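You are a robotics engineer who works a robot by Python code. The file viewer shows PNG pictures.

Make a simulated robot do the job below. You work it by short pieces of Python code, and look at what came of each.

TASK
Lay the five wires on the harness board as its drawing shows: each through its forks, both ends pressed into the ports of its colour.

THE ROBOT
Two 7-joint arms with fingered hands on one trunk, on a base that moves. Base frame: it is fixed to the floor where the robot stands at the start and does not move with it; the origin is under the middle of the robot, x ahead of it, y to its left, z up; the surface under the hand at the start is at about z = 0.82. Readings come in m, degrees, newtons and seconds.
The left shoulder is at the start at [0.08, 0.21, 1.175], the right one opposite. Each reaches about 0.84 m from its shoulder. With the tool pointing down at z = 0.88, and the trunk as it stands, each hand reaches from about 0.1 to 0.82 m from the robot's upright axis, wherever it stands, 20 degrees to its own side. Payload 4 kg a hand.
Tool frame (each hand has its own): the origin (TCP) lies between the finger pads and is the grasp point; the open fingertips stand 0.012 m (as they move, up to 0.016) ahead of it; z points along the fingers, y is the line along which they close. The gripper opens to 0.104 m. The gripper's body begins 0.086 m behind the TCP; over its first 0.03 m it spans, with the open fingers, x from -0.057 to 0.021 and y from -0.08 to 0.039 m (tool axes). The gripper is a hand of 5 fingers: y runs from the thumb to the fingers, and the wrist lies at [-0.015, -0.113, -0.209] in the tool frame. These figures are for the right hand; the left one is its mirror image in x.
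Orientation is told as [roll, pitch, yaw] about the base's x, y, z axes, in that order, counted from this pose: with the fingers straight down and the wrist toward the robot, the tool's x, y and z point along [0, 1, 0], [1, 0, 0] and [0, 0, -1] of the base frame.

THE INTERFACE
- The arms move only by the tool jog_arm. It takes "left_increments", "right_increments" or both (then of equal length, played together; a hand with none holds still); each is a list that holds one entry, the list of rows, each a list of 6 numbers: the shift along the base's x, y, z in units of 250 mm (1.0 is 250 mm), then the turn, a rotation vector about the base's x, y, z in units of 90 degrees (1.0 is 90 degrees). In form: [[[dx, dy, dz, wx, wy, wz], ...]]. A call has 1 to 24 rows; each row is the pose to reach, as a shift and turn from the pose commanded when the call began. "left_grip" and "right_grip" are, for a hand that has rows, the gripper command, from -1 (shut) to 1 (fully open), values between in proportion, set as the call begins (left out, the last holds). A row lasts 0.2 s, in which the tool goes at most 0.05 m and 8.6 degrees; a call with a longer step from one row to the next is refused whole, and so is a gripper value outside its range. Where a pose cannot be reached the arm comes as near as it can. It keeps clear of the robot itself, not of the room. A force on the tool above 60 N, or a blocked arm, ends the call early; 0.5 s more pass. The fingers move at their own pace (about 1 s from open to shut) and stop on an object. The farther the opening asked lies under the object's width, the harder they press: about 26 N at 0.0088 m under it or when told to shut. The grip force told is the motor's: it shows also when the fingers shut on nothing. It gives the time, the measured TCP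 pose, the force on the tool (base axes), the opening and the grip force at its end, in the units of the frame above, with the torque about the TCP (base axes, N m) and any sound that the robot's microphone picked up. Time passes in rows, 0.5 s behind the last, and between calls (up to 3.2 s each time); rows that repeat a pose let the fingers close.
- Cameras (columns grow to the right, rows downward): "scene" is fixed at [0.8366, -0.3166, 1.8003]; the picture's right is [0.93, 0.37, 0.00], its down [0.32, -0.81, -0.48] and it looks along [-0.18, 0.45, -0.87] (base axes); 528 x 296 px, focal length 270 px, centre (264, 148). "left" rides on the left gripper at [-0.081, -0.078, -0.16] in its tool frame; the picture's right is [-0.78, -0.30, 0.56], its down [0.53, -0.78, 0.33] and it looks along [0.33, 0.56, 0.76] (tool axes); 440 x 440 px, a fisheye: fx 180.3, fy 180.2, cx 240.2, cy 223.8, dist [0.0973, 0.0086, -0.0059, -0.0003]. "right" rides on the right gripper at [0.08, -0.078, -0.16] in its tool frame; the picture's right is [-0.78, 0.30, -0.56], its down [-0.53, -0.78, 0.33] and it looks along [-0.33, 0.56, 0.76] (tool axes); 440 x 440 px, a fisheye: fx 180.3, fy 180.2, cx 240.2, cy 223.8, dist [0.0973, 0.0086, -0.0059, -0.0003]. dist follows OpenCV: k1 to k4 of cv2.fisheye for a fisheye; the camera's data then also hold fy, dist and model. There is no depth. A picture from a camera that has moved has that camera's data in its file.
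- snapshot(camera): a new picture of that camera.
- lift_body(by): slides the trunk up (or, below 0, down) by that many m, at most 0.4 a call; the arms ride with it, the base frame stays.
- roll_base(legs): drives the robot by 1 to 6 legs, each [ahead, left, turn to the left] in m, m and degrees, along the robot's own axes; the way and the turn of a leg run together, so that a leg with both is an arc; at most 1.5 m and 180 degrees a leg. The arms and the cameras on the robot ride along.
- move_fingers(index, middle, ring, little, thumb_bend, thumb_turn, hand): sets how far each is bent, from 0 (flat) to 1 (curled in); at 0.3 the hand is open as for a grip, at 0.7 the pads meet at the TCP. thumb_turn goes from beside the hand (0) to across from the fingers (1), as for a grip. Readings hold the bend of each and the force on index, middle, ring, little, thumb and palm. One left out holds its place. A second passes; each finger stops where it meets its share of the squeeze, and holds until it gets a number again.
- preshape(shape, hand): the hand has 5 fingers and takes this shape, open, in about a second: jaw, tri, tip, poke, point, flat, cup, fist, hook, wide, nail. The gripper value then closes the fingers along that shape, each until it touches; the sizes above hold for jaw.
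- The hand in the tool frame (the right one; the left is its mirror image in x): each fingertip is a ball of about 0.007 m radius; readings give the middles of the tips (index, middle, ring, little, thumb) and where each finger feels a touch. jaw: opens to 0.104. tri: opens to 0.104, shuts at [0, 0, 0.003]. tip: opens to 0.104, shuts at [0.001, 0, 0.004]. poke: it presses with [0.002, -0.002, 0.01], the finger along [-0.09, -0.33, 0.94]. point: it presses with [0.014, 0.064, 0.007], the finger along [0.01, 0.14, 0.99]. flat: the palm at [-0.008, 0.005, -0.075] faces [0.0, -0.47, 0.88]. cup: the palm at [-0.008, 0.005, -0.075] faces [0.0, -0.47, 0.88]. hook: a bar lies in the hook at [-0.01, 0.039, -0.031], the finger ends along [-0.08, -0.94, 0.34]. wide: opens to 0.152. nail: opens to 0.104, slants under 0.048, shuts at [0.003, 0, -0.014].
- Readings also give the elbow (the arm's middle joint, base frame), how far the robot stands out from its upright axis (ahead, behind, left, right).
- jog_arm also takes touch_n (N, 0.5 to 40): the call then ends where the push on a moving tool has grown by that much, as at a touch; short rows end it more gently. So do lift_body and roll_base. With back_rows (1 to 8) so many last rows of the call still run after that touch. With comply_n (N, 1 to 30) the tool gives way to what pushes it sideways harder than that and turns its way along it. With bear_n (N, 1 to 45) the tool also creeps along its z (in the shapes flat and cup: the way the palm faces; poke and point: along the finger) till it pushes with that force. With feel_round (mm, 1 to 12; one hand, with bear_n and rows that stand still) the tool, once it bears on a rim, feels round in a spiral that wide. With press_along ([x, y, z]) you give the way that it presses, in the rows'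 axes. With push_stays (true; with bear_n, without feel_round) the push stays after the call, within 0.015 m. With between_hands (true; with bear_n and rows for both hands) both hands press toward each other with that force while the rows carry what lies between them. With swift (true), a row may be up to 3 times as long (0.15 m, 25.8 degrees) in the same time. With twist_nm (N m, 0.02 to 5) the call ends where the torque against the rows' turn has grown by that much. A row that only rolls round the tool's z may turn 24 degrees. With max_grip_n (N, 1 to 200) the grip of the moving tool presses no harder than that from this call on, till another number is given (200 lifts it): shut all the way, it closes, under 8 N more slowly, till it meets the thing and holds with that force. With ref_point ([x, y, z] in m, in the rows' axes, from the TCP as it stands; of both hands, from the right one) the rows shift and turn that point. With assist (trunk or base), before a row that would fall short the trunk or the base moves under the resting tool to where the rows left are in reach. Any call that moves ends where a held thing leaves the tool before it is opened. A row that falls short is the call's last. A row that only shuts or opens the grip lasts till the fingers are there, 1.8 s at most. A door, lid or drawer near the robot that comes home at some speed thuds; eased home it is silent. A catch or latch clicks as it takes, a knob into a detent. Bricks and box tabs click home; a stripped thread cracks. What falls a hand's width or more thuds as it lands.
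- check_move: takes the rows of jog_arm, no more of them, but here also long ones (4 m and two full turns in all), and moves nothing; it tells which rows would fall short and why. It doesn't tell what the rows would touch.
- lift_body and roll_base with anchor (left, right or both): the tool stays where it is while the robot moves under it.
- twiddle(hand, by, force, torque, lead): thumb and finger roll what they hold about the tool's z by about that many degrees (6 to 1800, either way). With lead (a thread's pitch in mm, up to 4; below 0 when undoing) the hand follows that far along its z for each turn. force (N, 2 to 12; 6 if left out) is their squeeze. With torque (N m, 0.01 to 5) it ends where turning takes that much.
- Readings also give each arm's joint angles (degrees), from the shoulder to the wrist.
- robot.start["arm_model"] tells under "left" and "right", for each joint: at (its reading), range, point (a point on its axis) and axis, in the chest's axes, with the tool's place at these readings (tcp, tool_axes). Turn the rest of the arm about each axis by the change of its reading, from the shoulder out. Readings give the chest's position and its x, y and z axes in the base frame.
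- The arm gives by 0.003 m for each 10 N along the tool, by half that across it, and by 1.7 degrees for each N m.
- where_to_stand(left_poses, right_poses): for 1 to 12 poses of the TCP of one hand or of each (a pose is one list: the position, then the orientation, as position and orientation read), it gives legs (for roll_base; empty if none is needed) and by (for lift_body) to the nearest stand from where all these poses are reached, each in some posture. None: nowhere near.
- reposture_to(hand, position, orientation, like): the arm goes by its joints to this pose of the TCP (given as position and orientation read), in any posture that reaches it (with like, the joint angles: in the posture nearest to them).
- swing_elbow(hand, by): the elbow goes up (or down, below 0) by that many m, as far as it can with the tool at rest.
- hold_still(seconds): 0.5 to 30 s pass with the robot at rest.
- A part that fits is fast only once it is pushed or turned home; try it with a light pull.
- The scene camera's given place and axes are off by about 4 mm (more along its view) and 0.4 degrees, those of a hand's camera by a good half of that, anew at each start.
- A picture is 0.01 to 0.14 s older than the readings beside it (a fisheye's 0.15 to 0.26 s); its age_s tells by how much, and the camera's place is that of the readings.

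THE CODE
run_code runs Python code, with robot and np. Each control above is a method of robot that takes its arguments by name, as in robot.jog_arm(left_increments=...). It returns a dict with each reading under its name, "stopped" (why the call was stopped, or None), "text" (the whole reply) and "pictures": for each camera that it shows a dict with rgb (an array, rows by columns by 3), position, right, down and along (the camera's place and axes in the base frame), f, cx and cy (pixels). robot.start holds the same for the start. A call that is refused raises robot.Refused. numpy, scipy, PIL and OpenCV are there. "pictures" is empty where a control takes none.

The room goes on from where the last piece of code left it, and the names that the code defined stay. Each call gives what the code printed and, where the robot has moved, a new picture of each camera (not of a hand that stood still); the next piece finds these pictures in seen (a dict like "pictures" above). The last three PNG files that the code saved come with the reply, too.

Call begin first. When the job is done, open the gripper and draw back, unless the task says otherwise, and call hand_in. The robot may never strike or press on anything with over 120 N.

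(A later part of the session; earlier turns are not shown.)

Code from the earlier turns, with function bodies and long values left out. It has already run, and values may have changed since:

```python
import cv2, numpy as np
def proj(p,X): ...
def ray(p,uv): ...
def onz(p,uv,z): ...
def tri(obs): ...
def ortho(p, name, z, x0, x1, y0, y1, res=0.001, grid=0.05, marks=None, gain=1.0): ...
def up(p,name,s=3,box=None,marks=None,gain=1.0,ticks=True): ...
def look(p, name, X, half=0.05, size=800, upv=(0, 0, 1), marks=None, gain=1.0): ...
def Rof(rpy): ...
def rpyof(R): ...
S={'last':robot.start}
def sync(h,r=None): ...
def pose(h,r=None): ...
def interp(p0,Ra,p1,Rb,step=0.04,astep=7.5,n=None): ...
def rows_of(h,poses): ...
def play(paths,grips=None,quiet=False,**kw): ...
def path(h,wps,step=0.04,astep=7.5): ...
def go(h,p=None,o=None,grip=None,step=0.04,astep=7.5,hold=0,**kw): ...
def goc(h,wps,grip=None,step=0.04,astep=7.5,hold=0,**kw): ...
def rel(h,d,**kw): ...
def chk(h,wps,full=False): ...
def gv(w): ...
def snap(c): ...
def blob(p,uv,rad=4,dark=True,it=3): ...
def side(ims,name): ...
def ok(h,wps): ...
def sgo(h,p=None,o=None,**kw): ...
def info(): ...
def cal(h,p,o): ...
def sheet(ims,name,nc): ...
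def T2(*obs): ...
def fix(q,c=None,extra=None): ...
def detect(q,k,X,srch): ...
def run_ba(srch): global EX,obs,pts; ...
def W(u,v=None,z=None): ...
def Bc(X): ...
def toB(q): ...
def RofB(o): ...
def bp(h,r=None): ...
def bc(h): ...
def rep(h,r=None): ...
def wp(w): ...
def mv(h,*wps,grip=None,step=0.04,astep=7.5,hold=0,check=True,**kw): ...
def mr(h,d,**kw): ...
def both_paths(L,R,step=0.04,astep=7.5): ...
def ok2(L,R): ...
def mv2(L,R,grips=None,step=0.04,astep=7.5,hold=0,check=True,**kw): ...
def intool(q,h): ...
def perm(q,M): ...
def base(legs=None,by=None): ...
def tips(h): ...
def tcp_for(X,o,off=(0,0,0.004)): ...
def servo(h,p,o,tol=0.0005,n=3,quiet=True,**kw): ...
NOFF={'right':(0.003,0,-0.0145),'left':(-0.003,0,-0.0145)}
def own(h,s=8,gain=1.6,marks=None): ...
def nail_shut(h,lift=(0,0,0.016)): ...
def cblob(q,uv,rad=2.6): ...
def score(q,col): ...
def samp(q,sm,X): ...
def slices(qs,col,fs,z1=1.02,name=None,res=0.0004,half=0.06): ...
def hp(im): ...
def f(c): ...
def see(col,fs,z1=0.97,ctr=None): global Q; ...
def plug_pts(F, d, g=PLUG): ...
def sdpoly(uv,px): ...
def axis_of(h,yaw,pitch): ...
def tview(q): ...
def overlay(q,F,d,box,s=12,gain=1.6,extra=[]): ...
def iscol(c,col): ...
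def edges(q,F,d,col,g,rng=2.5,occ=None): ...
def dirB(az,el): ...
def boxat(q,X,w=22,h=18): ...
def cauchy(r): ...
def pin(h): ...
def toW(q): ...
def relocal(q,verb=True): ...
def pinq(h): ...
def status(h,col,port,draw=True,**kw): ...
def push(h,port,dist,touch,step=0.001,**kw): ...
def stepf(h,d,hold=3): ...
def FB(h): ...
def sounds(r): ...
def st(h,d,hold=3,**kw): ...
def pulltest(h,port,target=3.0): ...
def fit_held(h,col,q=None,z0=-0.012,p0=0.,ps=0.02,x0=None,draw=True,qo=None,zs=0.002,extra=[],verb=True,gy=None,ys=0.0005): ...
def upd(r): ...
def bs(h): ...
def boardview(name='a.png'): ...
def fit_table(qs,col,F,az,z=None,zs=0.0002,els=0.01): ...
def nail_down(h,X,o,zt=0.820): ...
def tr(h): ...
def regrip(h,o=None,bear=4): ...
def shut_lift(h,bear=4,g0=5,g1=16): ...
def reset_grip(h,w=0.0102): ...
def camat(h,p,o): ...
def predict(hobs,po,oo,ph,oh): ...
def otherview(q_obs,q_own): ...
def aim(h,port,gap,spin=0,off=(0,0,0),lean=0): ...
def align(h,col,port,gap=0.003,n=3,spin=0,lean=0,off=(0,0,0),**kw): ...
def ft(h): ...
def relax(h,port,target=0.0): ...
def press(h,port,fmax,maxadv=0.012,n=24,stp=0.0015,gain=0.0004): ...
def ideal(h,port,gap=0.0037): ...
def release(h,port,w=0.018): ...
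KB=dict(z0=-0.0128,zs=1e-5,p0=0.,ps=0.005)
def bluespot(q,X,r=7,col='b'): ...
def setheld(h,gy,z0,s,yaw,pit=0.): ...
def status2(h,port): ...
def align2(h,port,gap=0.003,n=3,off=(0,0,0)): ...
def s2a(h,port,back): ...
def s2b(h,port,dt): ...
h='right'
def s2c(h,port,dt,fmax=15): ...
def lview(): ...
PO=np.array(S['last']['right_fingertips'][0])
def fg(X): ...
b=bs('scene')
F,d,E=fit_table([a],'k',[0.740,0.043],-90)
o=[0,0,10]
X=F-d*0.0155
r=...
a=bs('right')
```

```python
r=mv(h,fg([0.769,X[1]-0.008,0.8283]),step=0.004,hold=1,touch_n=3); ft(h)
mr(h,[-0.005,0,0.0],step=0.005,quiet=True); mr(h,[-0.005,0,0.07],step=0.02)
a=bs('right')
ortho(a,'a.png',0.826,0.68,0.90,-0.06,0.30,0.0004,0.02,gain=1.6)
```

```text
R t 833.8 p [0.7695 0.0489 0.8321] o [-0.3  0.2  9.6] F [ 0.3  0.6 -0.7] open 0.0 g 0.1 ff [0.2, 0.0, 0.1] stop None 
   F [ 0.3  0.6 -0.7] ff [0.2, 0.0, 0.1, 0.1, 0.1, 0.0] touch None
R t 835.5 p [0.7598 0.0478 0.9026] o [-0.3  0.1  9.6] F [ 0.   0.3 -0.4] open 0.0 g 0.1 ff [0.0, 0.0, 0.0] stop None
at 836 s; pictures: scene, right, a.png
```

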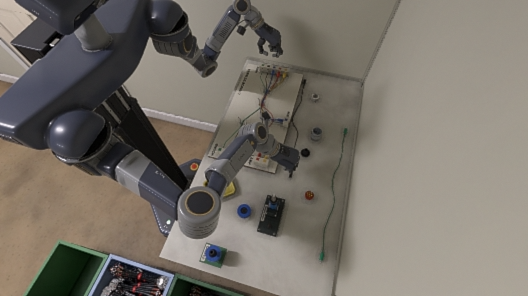

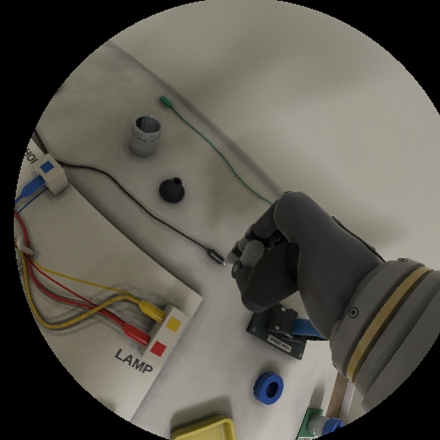

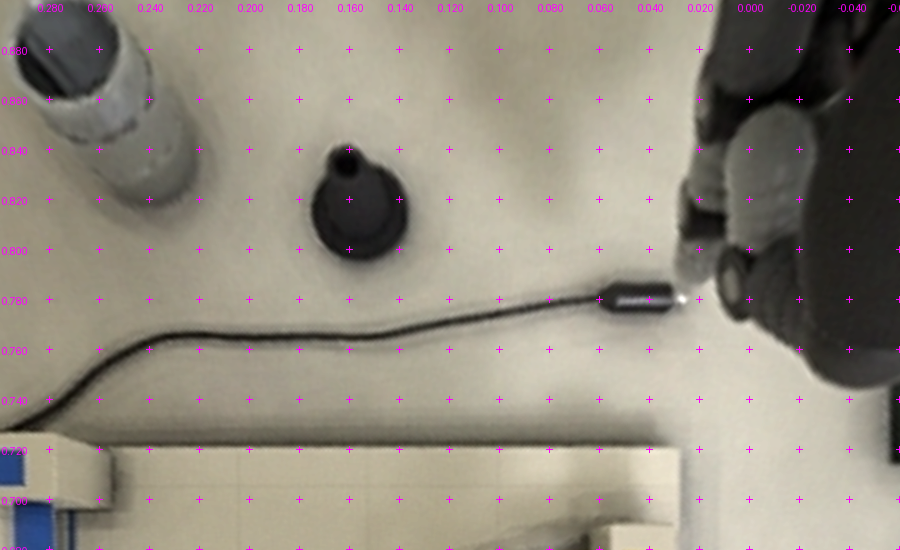

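```python
mv(h,([0.76,0.04,1.05],[0,0,0]),([0.80,-0.25,1.06],[0,-10,0]),([0.90,-0.235,0.94],[0,-18,0]),hold=2); info()
a=bs('right')
ortho(a,'a.png',0.826,0.82,1.04,-0.32,0.04,0.0004,0.02,gain=1.6)
F,d,E=fit_table([a],'g',[0.9487,-0.2305],-90)
```

```text
R t 840.0 p [ 0.9001 -0.2362  0.9421] o [ -0.4 -18.    0.2] F [ 1.8 -0.4  0. ] open 0.0 g 0.0 ff [0.0, 0.0, 0.1] stop None 
   left_elbow [0.2733, 0.41, 0.9715]
   right_elbow [0.5341, -0.3874, 1.1646]
   left_joint angles [91.4, 36.3, -35.7, 112.5, 53.4, -106.2, -23.8]
   right_joint angles [49.0, 77.8, -100.6, 82.7, 30.3, -39.9, 63.1]
   stands out [0.693, 0.27, 0.524, 0.509]
   robot x, y, heading [0.2407, 0.0281, 4.7]
   chest position [0.2417, 0.0307, 1.2237]
   trunk travel left (down, up) [-0.601, 0.239]
  n [66] inl 62 F [ 0.9497 -0.2295  0.8258] az,el [-91.1  -0. ]
at 840 s; pictures: scene, right, a.png
```

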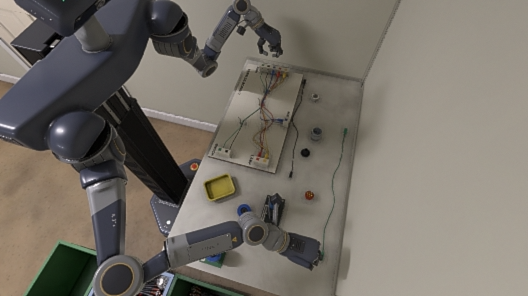

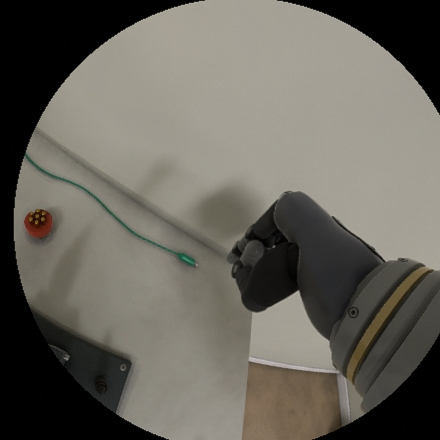

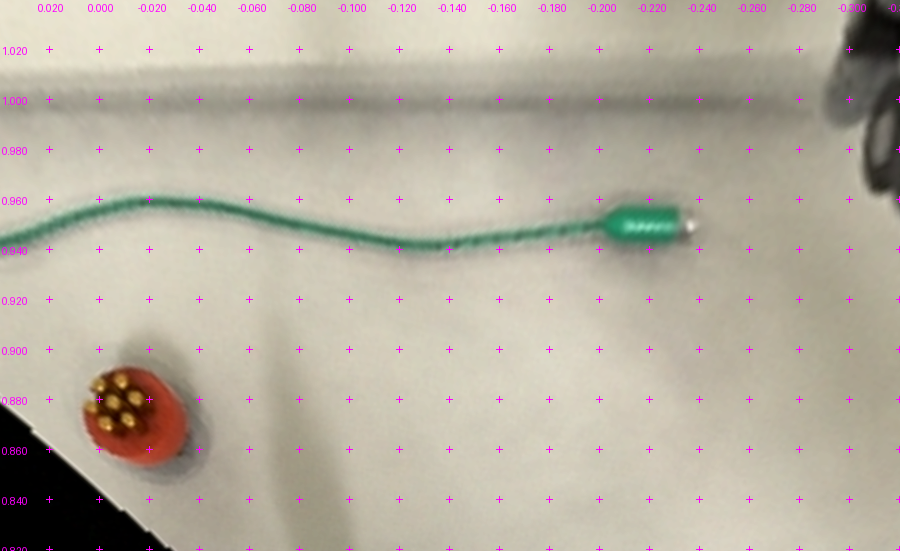

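```python
X=F-d*0.0135; o=[0,-23,10]
mv(h,fg([0.955,X[1],0.88]),step=0.015,hold=1); print(tips(h)[0])
r=mv(h,fg([0.9665,X[1],0.85]),step=0.005,hold=1,touch_n=2.5); ft(h); print(tips(h)[0]); info()
a=bs('right'); b=bs('scene')
side([look(a,None,[0.96,-0.215,0.85],0.08,600,gain=1.5)['I'],look(b,None,[0.87,-0.2,0.9],0.16,600,gain=1.3)['I']],'a.png')
```

```text
R t 841.7 p [ 0.9543 -0.2187  0.8832] o [ -0.4 -22.9  10.2] F [0.4 0.3 0.3] open 0.0 g 0.1 ff [0.1, 0.0, 0.1] stop None 
[ 0.9537 -0.2171  0.88  ]
R t 843.6 p [ 0.9653 -0.2192  0.8535] o [ -0.5 -22.9  10. ] F [ 0.4  0.2 -0.1] open 0.0 g 0.0 ff [0.0, 0.0, 0.0] stop None 
   F [ 0.4  0.2 -0.1] ff [0.0, 0.0, 0.1, 0.1, 0.0, 0.1] touch None
[ 0.9647 -0.2176  0.8503]
   left_elbow [0.2703, 0.4084, 0.9724]
   right_elbow [0.5651, -0.3342, 1.1113]
   left_joint angles [91.5, 36.1, -35.8, 112.5, 53.3, -106.2, -23.9]
   right_joint angles [37.0, 67.4, -101.8, 54.1, 25.4, -13.3, 56.9]
   stands out [0.757, 0.27, 0.524, 0.455]
   robot x, y, heading [0.2407, 0.0281, 4.7]
   chest position [0.2432, 0.0318, 1.2253]
   trunk travel left (down, up) [-0.601, 0.239]
at 844 s; pictures: scene, right, a.png
```

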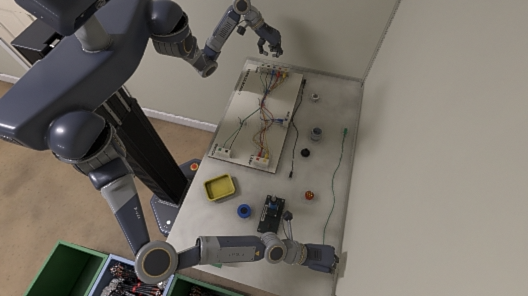

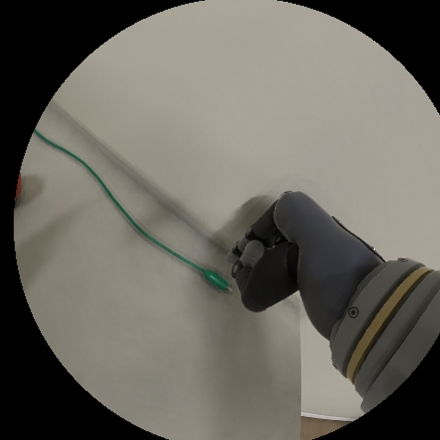

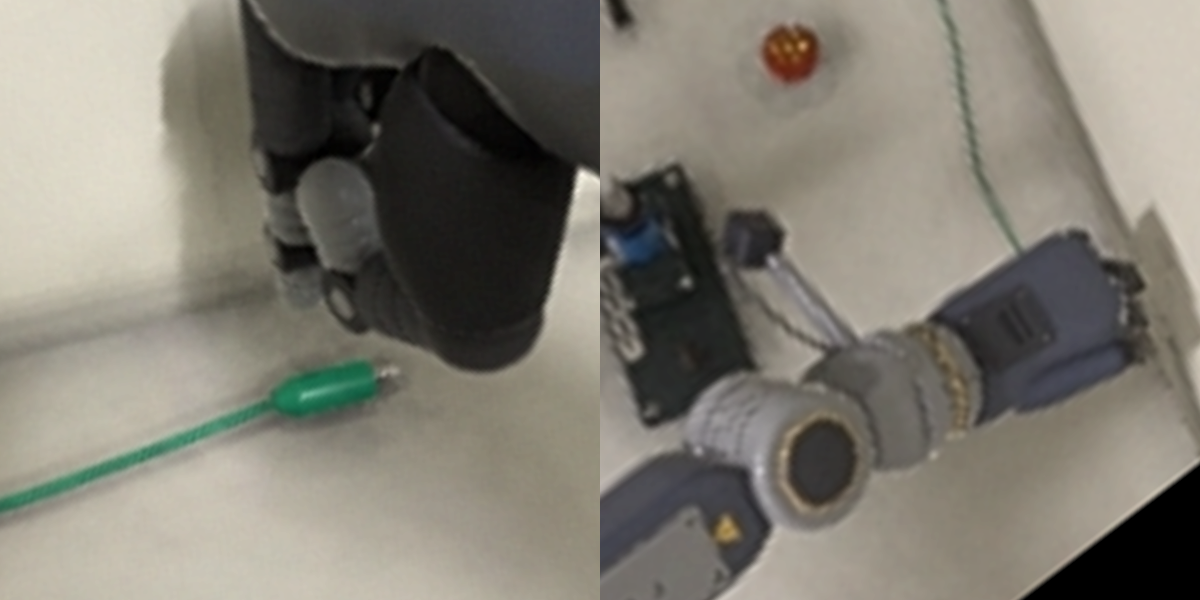

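```python
r=mv(h,fg([0.9675,X[1],0.8283]),step=0.004,hold=1,touch_n=2.5); ft(h); print(tips(h)[0])
if not r['stopped']:
    r=mv(h,fg([0.936,X[1],0.8283]),step=0.004,hold=1,touch_n=3); ft(h)
    mr(h,[0.006,0,0.004],step=0.005,quiet=True); mr(h,[0,0,0.03],step=0.015,quiet=True)
    mv(h,([0.92,-0.235,0.92],[0,-5,0]),step=0.02,hold=2)
a=bs('right')
ortho(a,'a.png',0.826,0.82,1.04,-0.32,0.04,0.0004,0.02,gain=1.6)
```

```text
R t 845.3 p [ 0.9671 -0.2186  0.831 ] o [ -0.5 -22.9  10. ] F [ 0.2 -0.5  0.1] open 0.0 g 0.1 ff [0.1, 0.0, 0.0] stop None 
   F [ 0.2 -0.5  0.1] ff [0.1, 0.0, 0.1, 0.0, 0.0, 0.0] touch None
[ 0.9665 -0.217   0.8278]
R t 847.4 p [ 0.9342 -0.2186  0.8315] o [ -0.4 -23.    9.9] F [ 0.7 -0.6 -0.2] open 0.0 g 0.1 ff [0.1, 0.0, 0.0] stop None 
   F [ 0.7 -0.6 -0.2] ff [0.1, 0.0, 0.0, 0.1, 0.0, 0.1] touch None
R t 850.4 p [ 0.9197 -0.2354  0.9205] o [-0.4 -4.9 -0. ] F [ 0.7 -0.3  0. ] open 0.0 g 0.1 ff [0.0, 0.1, 0.0] stop None
at 850 s; pictures: scene, right, a.png
```

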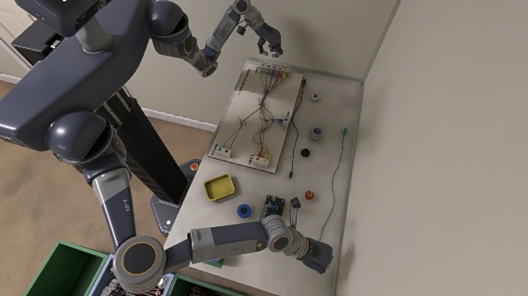

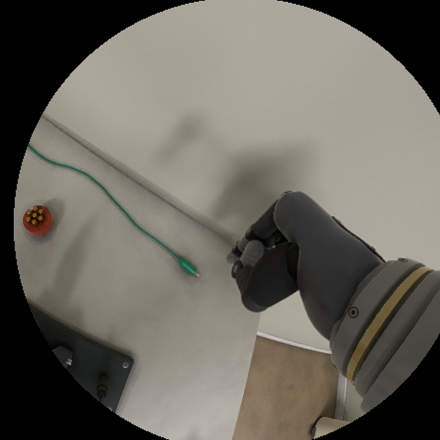

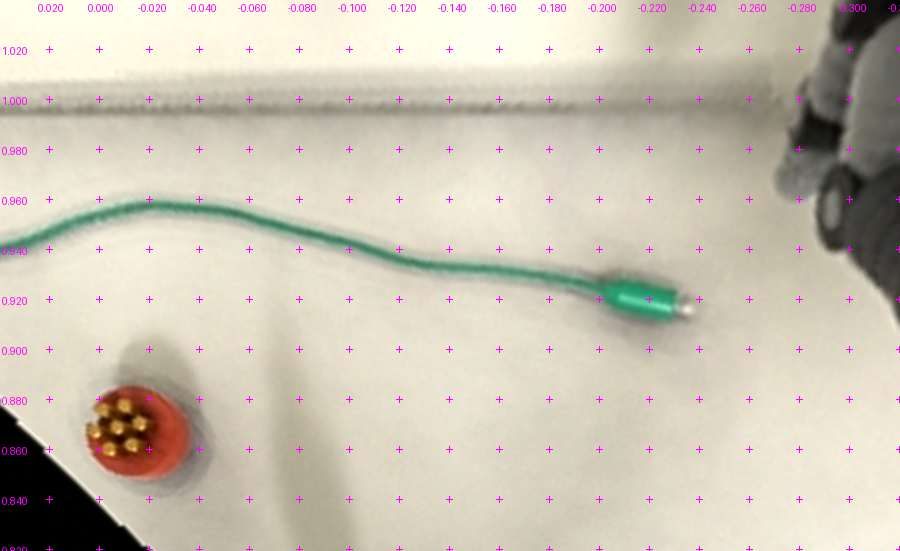

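```python
mv(h,([0.89,-0.25,0.98],[0,-5,0]),([0.82,-0.25,1.06],[0,0,0]),([0.77,0.05,1.05],[0,0,0]))
r=upd(robot.preshape(shape='nail',hand='right'))
mv(h,None,grip=gv(0.022),hold=4,quiet=True)
mv(h,([0.785,0.04,0.89],[0,0,0]),hold=2); tr(h); info()
q=bs(h); F,d,E=fit_table([q],'k',[0.781,0.032],-90); overlay(q,F,d,boxat(q,F-d*0.012)).save('a.png')
```

```text
R t 853.6 p [0.7711 0.0494 1.0521] o [-0.4 -0.3 -0.2] F [-0.5 -0.4  0.3] open 0.0 g 0.1 ff [0.1, 0.0, 0.1] stop None 
R t 859.7 p [0.7835 0.0377 0.8898] o [-0.4 -0.3 -0.2] F [0.  0.5 0.1] open 0.0217 g 0.1 ff [0.0, 0.0, 0.0] stop None 
    g 0.1 touch [None, None] tips [0.0036, 0.0181, -0.0127] [0.0027, -0.0185, -0.0152]
   left_elbow [0.2734, 0.4082, 0.977]
   right_elbow [0.6324, -0.1974, 1.1975]
   left_joint angles [91.7, 35.9, -36.1, 112.6, 53.2, -106.0, -24.0]
   right_joint angles [6.4, 83.2, -108.3, 80.4, 46.1, -66.5, 90.5]
   stands out [0.603, 0.27, 0.525, 0.327]
   robot x, y, heading [0.2407, 0.0281, 4.7]
   chest position [0.2432, 0.0325, 1.2253]
   trunk travel left (down, up) [-0.601, 0.239]
  n [77] inl 74 F [0.7794 0.0327 0.8258] az,el [-90.4  -0. ]
at 860 s; pictures: scene, right, a.png
```

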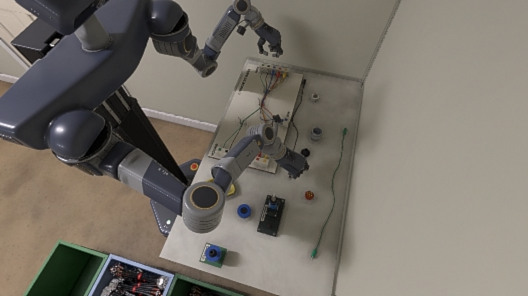

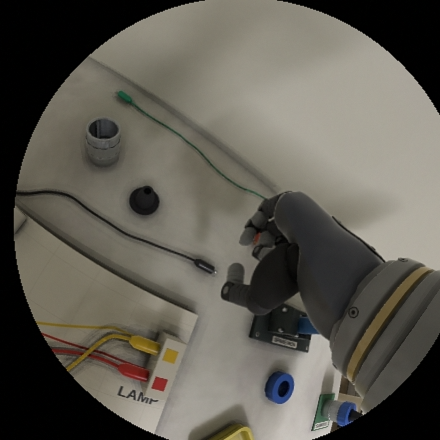

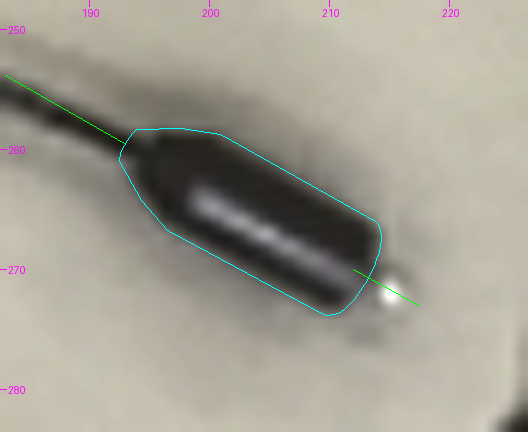

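```python
X=F-d*0.0155; o=[0,0,0]
mv(h,(tcp_for([X[0],X[1],0.855],o,NOFF[h]),o),step=0.02,hold=2)
q=bs(h); F,d,E=fit_table([q],'k',F,-90); I=overlay(q,F,d,boxat(q,F-d*0.012))
X=F-d*0.0155
nail_down(h,X,o); ft(h)
q=bs(h); side([I,look(q,None,X,0.05,500,gain=1.5)['I']],'a.png')
```

```text
R t 860.7 p [0.7781 0.0445 0.8404] o [-0.4 -0.3 -0.2] F [-0.9 -0.7 -0.4] open 0.0217 g 0.0 ff [0.1, 0.0, 0.1] stop None 
  n [78] inl 78 F [0.7808 0.0323 0.8258] az,el [-89.5   0. ]
  err [ 0.0007  0.0012 -0.0139]
R t 864.4 p [0.7797 0.0444 0.8132] o [-0.4 -0.4 -0.2] F [0.2 0.3 4.8] open 0.0233 g 0.1 ff [2.7, 0.0, 1.3] stop None 
  tips (array([0.7976, 0.0466, 0.8277]), array([0.7612, 0.0462, 0.8279]))
   F [ 0.2 -0.   1.5] ff [2.7, 0.0, 0.0, 0.0, 1.3, 0.1] touch [[0.0061, 0.0141, -0.0071], None, None, None, [0.0022, -0.0188, -0.0071]]
at 864 s; pictures: scene, right, a.png
```

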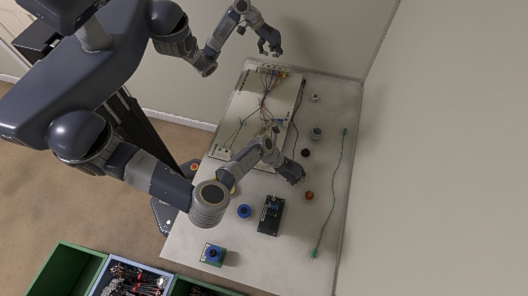

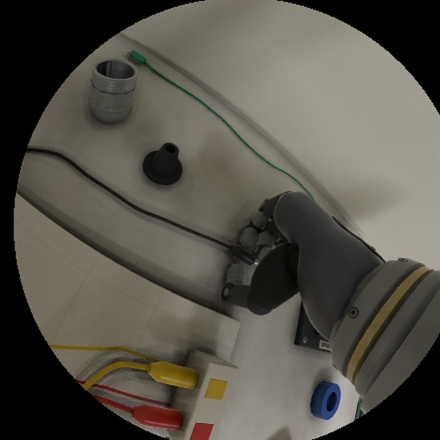

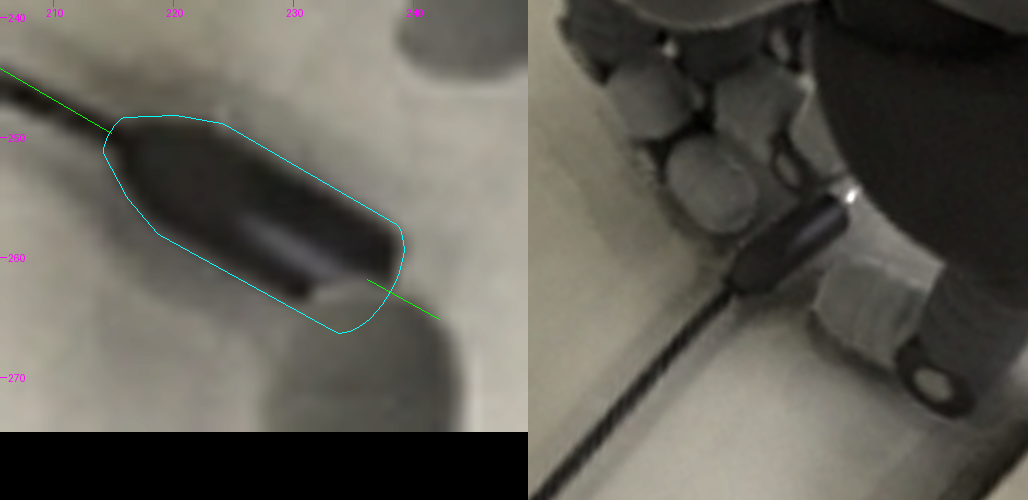

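```python
nail_shut(h); tr(h)
fit_held(h,'k',**KB).save('a.png')
```

```text
R t 866.6 p [0.7794 0.0441 0.8135] o [-0.4 -0.4 -0.2] F [ 1.2 -1.1  2.5] open 0.0074 g 5.2 ff [7.4, 0.0, 4.5] stop None 
  tips (array([0.7882, 0.0487, 0.828 ]), array([0.7656, 0.0471, 0.8291]))
R t 867.5 p [0.7791 0.0442 0.8281] o [-0.4 -0.2 -0.2] F [-0.3  0.6 -0.3] open 0.007 g 5.6 ff [4.2, 0.0, 4.2] stop None 
R t 868.4 p [0.7792 0.0442 0.8283] o [-0.4 -0.2 -0.2] F [-0.3  0.3 -0.8] open 0.0057 g 10.2 ff [8.9, 0.0, 8.9] stop None 
    g 10.2 touch [[0.0028, 0.0047, -0.0141], [0.0026, -0.0065, -0.015]] tips [0.0036, 0.0092, -0.0133] [0.0023, -0.0121, -0.0156]
  right inl 55 / 74 grip y,z [-0.0024 -0.0128] fing y -0.0014 sep 0.0213 front 0.0159 yaw,pitch [3.1 0. ] tip [-0.0214 -0.001  -0.0128]
at 868 s; pictures: scene, right, a.png
```

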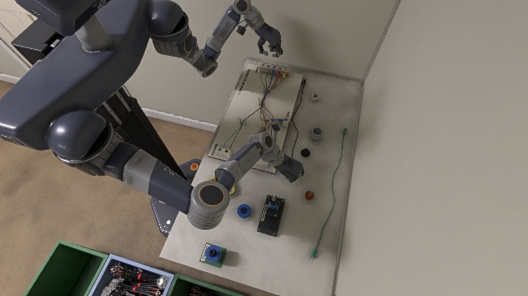

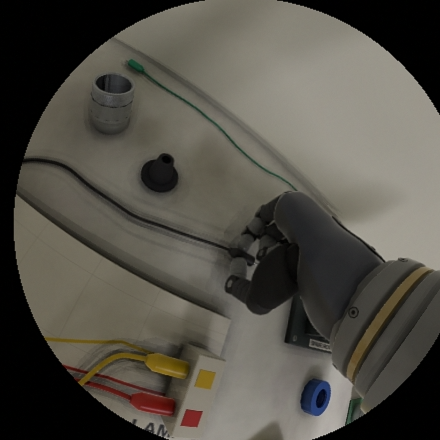

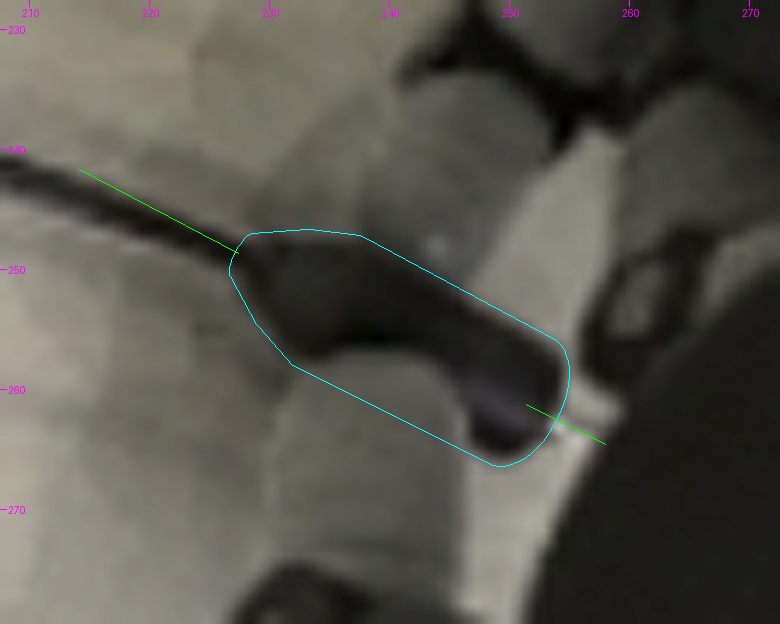

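```python
mv('left',([0.66,0.48,1.05],[0,0,0]))
mv(h,[0.78,0.06,0.92],[0.775,0.11,1.03],[0.77,0.19,1.12],step=0.02); tr(h)
base(None,0.225)
mv(h,[0.76,0.23,1.42],step=0.015)
upd(robot.hold_still(seconds=2)); info(); tr(h)
a=bs('right'); b=bs('scene'); c=bs('left')
X=[0.75,0.275,0.95]
side([look(q,None,X,0.12,600,gain=1.3,marks=[X])['I'] for q in (a,b,c)],'a.png')
```

```text
L t 870.0 p [0.6598 0.4793 1.0497] o [-0.1  0.  -0. ] F [0.3 0.3 0.2] open 0.0155 g 0.1 ff [0.0, 0.0, 0.0] stop None 
R t 874.3 p [0.7704 0.191  1.1185] o [-0.5 -0.2 -0.2] F [-0.3 -0.1 -0.7] open 0.0058 g 10.4 ff [8.5, 0.0, 8.5] stop None 
    g 10.4 touch [[0.0035, 0.0038, -0.0139], [0.0031, -0.0063, -0.0154]] tips [0.0043, 0.0084, -0.0141] [0.0025, -0.013, -0.0154]
lift None [0.2436, 0.0334, 1.4504]
R t 880.9 p [0.7578 0.23   1.4222] o [-0.4 -0.2 -0.2] F [-0.6  0.5  0. ] open 0.0061 g 10.0 ff [9.5, 0.1, 9.4] stop None 
   left_elbow [0.3187, 0.4675, 1.2522]
   right_elbow [0.5816, -0.0108, 1.5285]
   left_joint angles [78.1, 50.7, -35.1, 100.7, 54.0, -102.2, -14.0]
   right_joint angles [-32.7, 105.1, -76.3, 38.8, 53.2, -96.4, 64.3]
   stands out [0.568, 0.27, 0.536, 0.296]
   robot x, y, heading [0.2407, 0.0281, 4.7]
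   chest position [0.2428, 0.0351, 1.454]
   trunk travel left (down, up) [-0.826, 0.014]
    g 9.8 touch [[0.0052, 0.0041, -0.0139], [0.0037, -0.007, -0.015]] tips [0.0048, 0.0097, -0.0145] [0.0032, -0.0114, -0.0152]
at 884 s; pictures: scene, right, left, a.png
```

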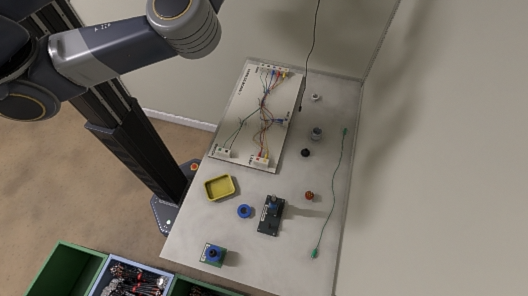

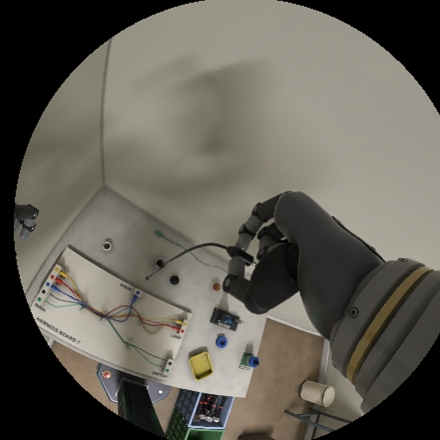

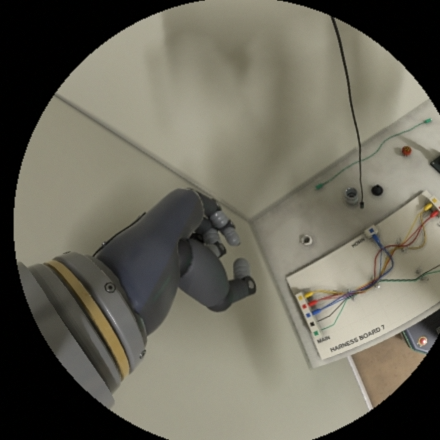

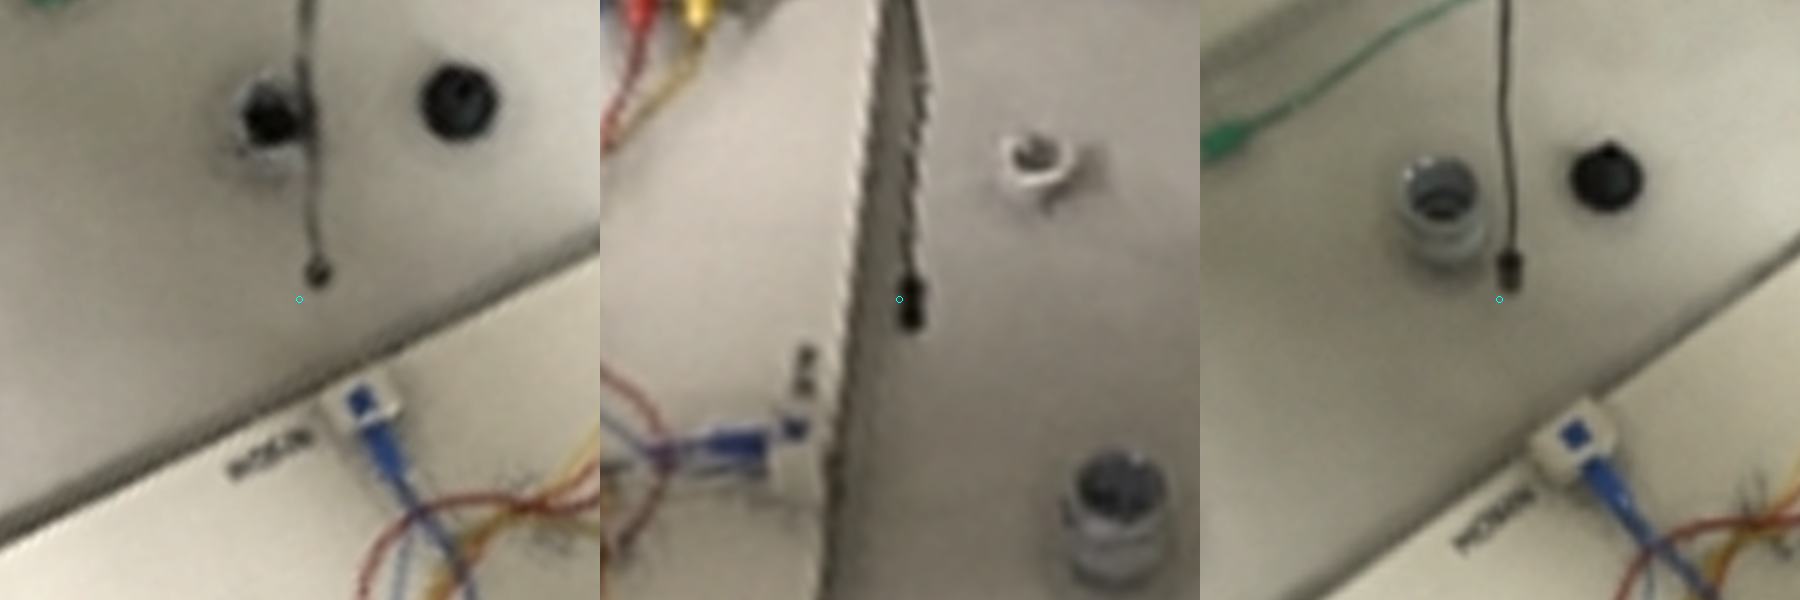

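```python
base([[-0.13,0,0]])
mv('left',([0.62,0.49,1.33],[0,0,0]))
mv(h,([0.488,0.322,1.41],[0,0,0]),step=0.012)
upd(robot.hold_still(seconds=3)); info(); tr(h)
a=bs('right'); b=bs('scene'); c=bs('left')
X=bp(h)[0]+[-0.003,0.032,-0.465]; print(X)
side([look(q,None,X,0.1,600,gain=1.3,marks=[X])['I'] for q in (a,b,c)],'a.png')
```

```text
roll None [0.1135, 0.0236, 4.7]
L t 888.0 p [0.6231 0.4901 1.3284] o [-0.1  0.  -0.1] F [ 0.2 -0.   0. ] open 0.0155 g 0.0 ff [0.0, 0.0, 0.1] stop None 
R t 891.7 p [0.4895 0.3227 1.4094] o [ 0.1  0.2 -0.3] F [0.5 0.4 0.3] open 0.0062 g 9.9 ff [9.1, 0.0, 9.1] stop None 
   left_elbow [0.2595, 0.4898, 1.3198]
   right_elbow [0.374, 0.0653, 1.4936]
   left_joint angles [63.8, 66.5, -33.1, 81.2, 53.2, -98.0, -10.5]
   right_joint angles [-54.6, 99.3, -61.5, 34.6, 32.3, -106.9, 73.5]
   stands out [0.565, 0.27, 0.547, 0.296]
   robot x, y, heading [0.1139, 0.0237, 4.6]
   chest position [0.1149, 0.0239, 1.4554]
   trunk travel left (down, up) [-0.83, 0.01]
    g 10.0 touch [[0.0026, 0.0036, -0.0139], [0.0027, -0.007, -0.0141]] tips [0.004, 0.0073, -0.0143] [0.0019, -0.0132, -0.0145]
[0.4876 0.3548 0.9447]
at 896 s; pictures: scene, right, left, a.png
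```

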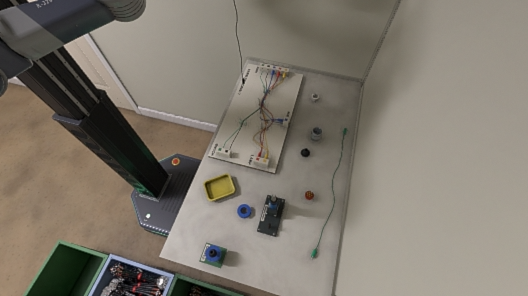

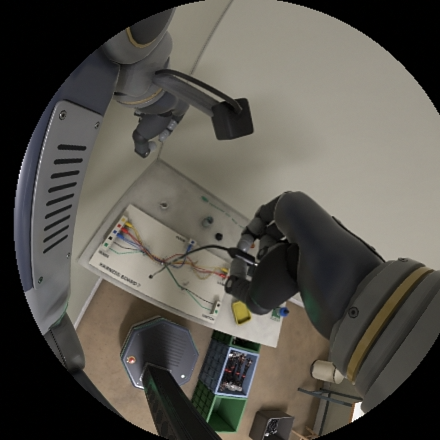

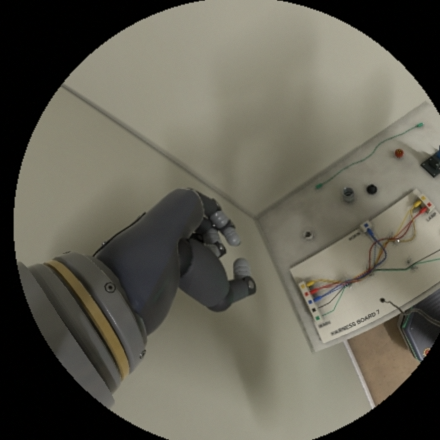

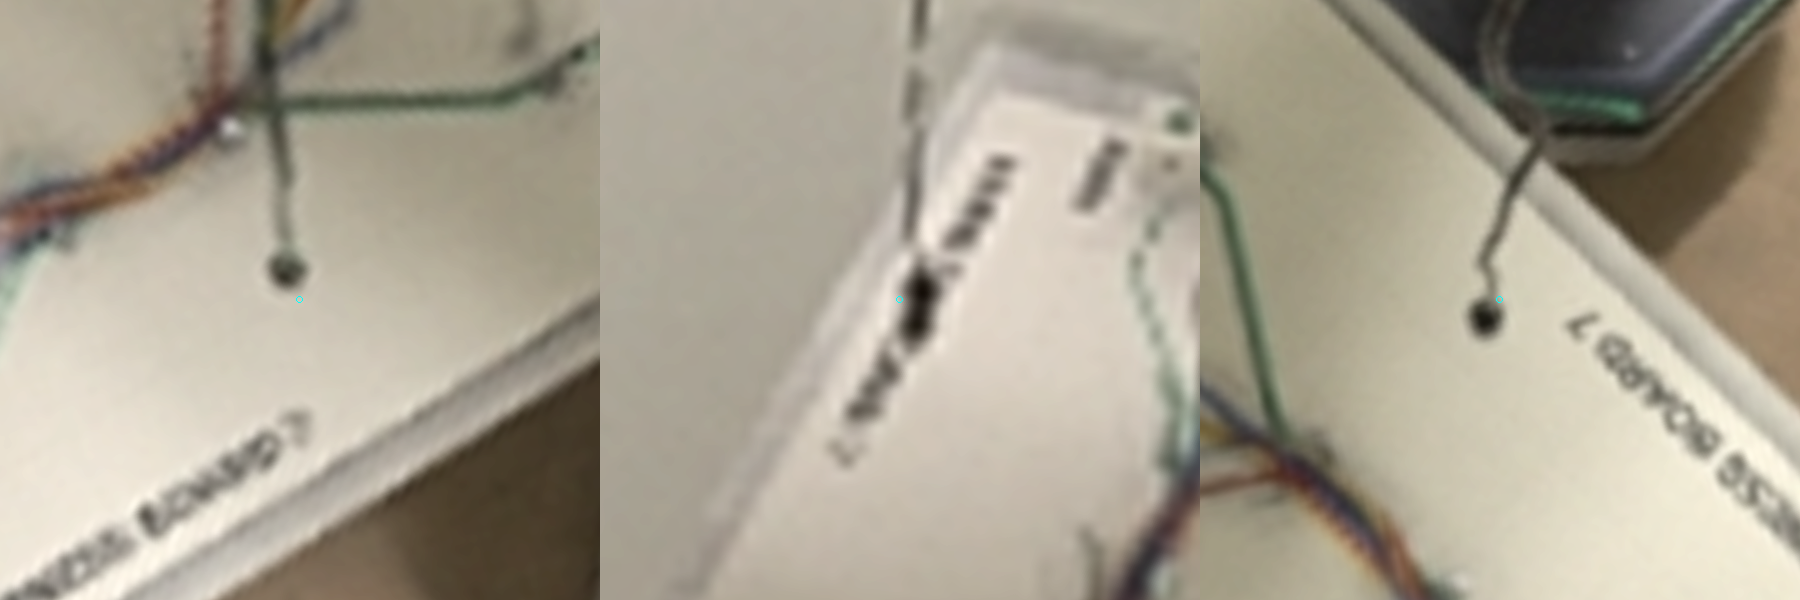

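```python
mr(h,[-0.004,0,0],step=0.004,quiet=True)
base(None,-0.083)
upd(robot.hold_still(seconds=1))
p0=bc(h)[0]
mv(h,p0+[0,-0.02,-0.015],p0+[0,-0.06,-0.04],p0+[0,-0.10,-0.075],step=0.012,hold=2)
a=bs('right'); b=bs('scene'); c=bs('left')
X=[0.487,0.34,0.85]
side([look(q,None,X,0.1,600,gain=1.3,marks=[X])['I'] for q in (a,b,c)],'a.png')
```

```text
lift None [0.1131, 0.0236, 1.3762]
R t 903.9 p [0.4862 0.2227 1.2517] o [ 0.1  0.2 -0.3] F [0.2 0.3 0.4] open 0.0061 g 10.0 ff [9.5, 0.0, 9.3] stop None
at 905 s; pictures: scene, right, left, a.png
```

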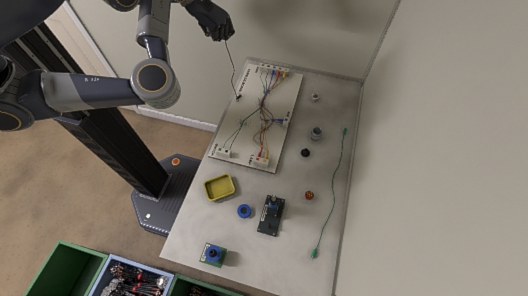

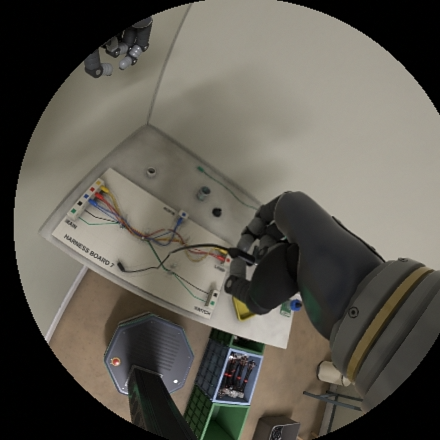

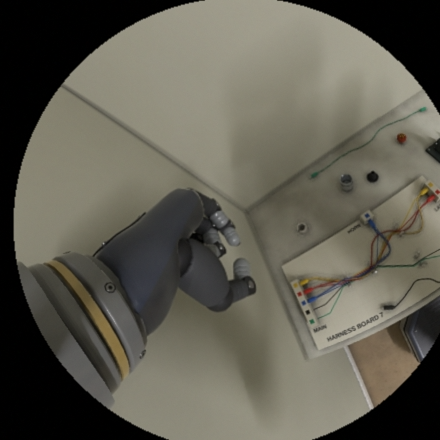

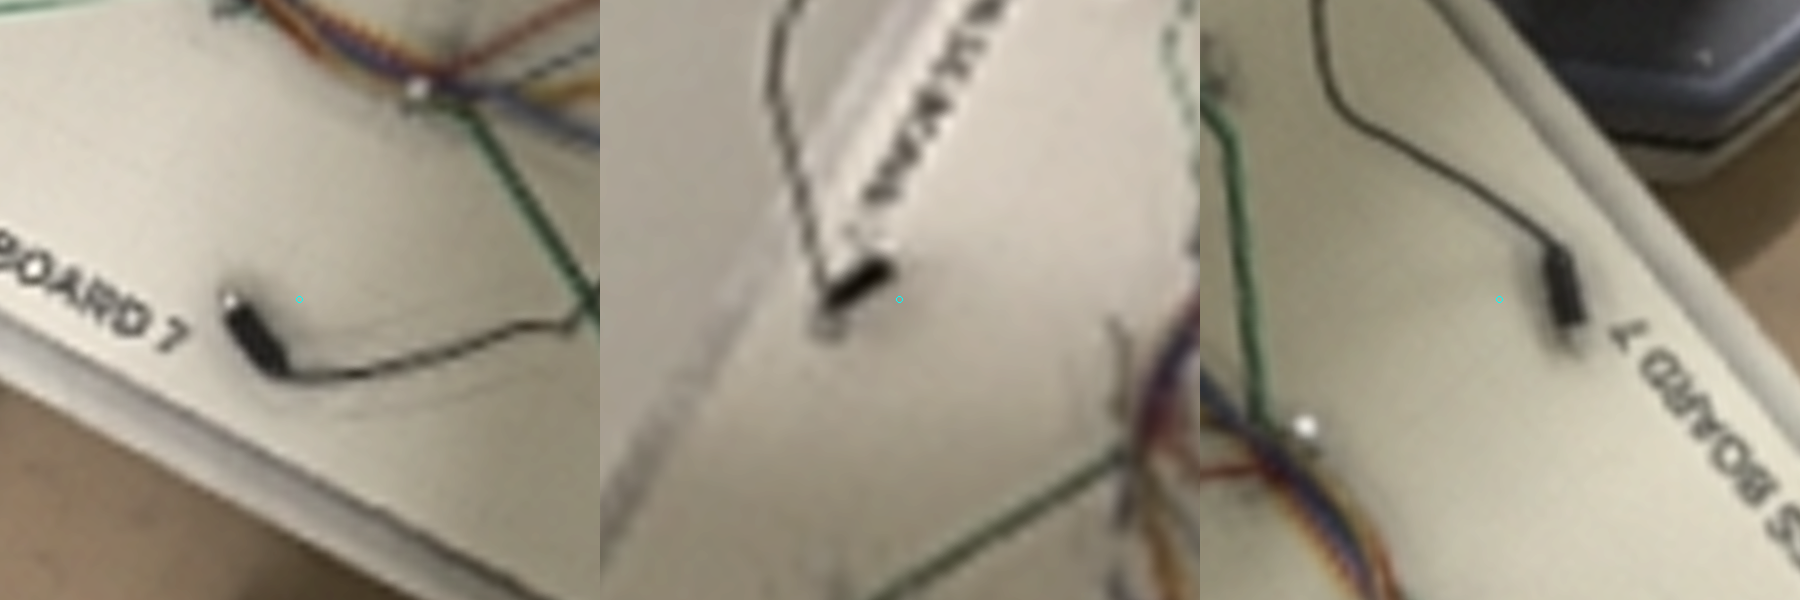

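```python
mr(h,[0.003,-0.07,-0.02],step=0.012,quiet=True)
base(None,-0.075)
mr(h,[0.003,-0.08,0.0],step=0.012,quiet=True)
base(None,-0.08)
mv(h,[0.495,0.02,1.04],[0.495,-0.005,1.0],step=0.012,hold=2); tr(h)
mv('left',([0.50,0.40,1.04],[0,0,0]),([0.48,0.36,0.93],[0,0,-10]),grip=gv(0.022),hold=2)
info()
c=bs('left'); a=bs('right')
side([ortho(q,'I',0.841,0.42,0.61,0.16,0.42,0.0003,0.02,gain=1.4) for q in (c,a)],'a.png')
```

```text
lift None [0.1124, 0.0228, 1.2973]
lift None [0.1143, 0.0213, 1.2233]
R t 920.7 p [ 0.496  -0.0051  0.9991] o [ 0.2  0.2 -0.2] F [ 0.3 -0.   1.2] open 0.006 g 9.8 ff [9.1, 0.1, 9.2] stop None 
    g 9.8 touch [[0.0039, 0.0044, -0.0141], [0.0028, -0.0066, -0.015]] tips [0.0046, 0.0071, -0.0148] [0.0032, -0.0126, -0.0148]
L t 924.1 p [0.4797 0.3599 0.9292] o [-0.1  0.  -9.8] F [ 0.4 -0.1  0. ] open 0.0218 g 0.0 ff [0.0, 0.1, 0.0] stop None 
   left_elbow [0.1473, 0.3056, 0.9372]
   right_elbow [0.496, -0.2613, 1.2418]
   left_joint angles [94.1, 15.5, -54.2, 120.7, 39.3, -98.1, -30.5]
   right_joint angles [16.2, 92.2, -96.2, 120.6, 53.0, -93.0, 105.3]
   stands out [0.437, 0.27, 0.436, 0.372]
   robot x, y, heading [0.1139, 0.0237, 4.6]
   chest position [0.1131, 0.0216, 1.228]
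   trunk travel left (down, up) [-0.603, 0.237]
at 924 s; pictures: scene, right, left, a.png
```

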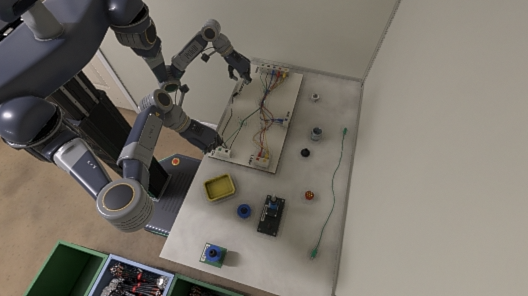

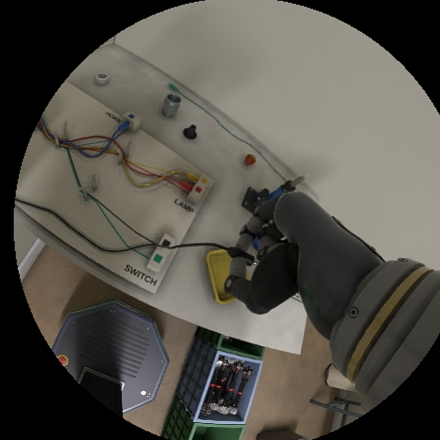

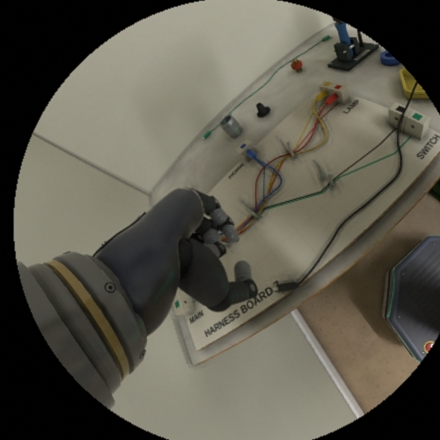

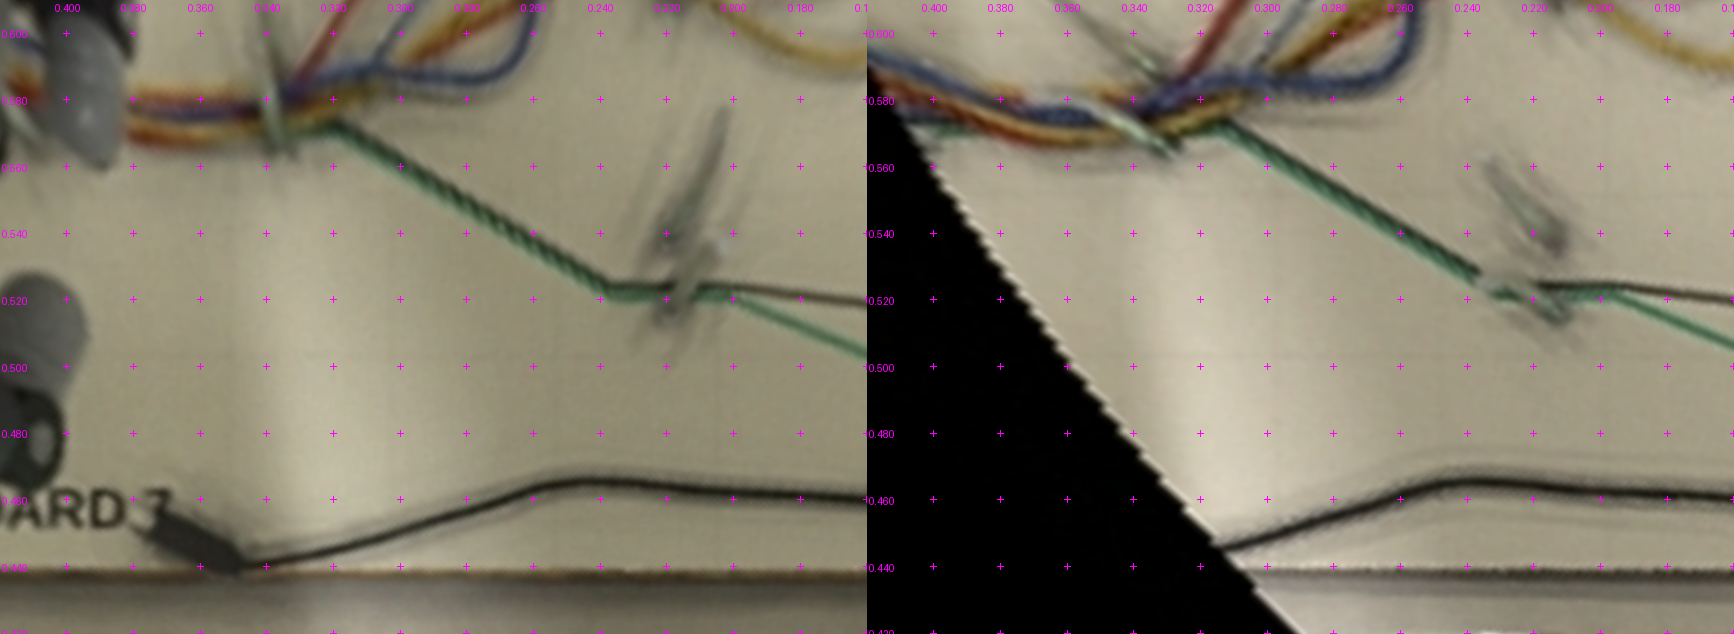

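```python
mv(h,[0.55,0.0,1.07],[0.585,-0.03,1.10],step=0.01,hold=2); tr(h)
c=bs('left'); a=bs('right')
side([ortho(q,'I',0.841,0.42,0.61,0.16,0.42,0.0003,0.02,gain=1.4) for q in (c,a)],'a.png')
```

```text
R t 928.0 p [ 0.5848 -0.0299  1.0995] o [ 0.2  0.2 -0.3] F [-0.1 -0.6  0.4] open 0.0059 g 9.4 ff [9.4, 0.1, 9.5] stop None 
    g 9.4 touch [[0.0041, 0.0044, -0.0137], [0.0036, -0.0065, -0.0148]] tips [0.005, 0.0088, -0.014] [0.0032, -0.0119, -0.0154]
at 929 s; pictures: scene, right, a.png
```

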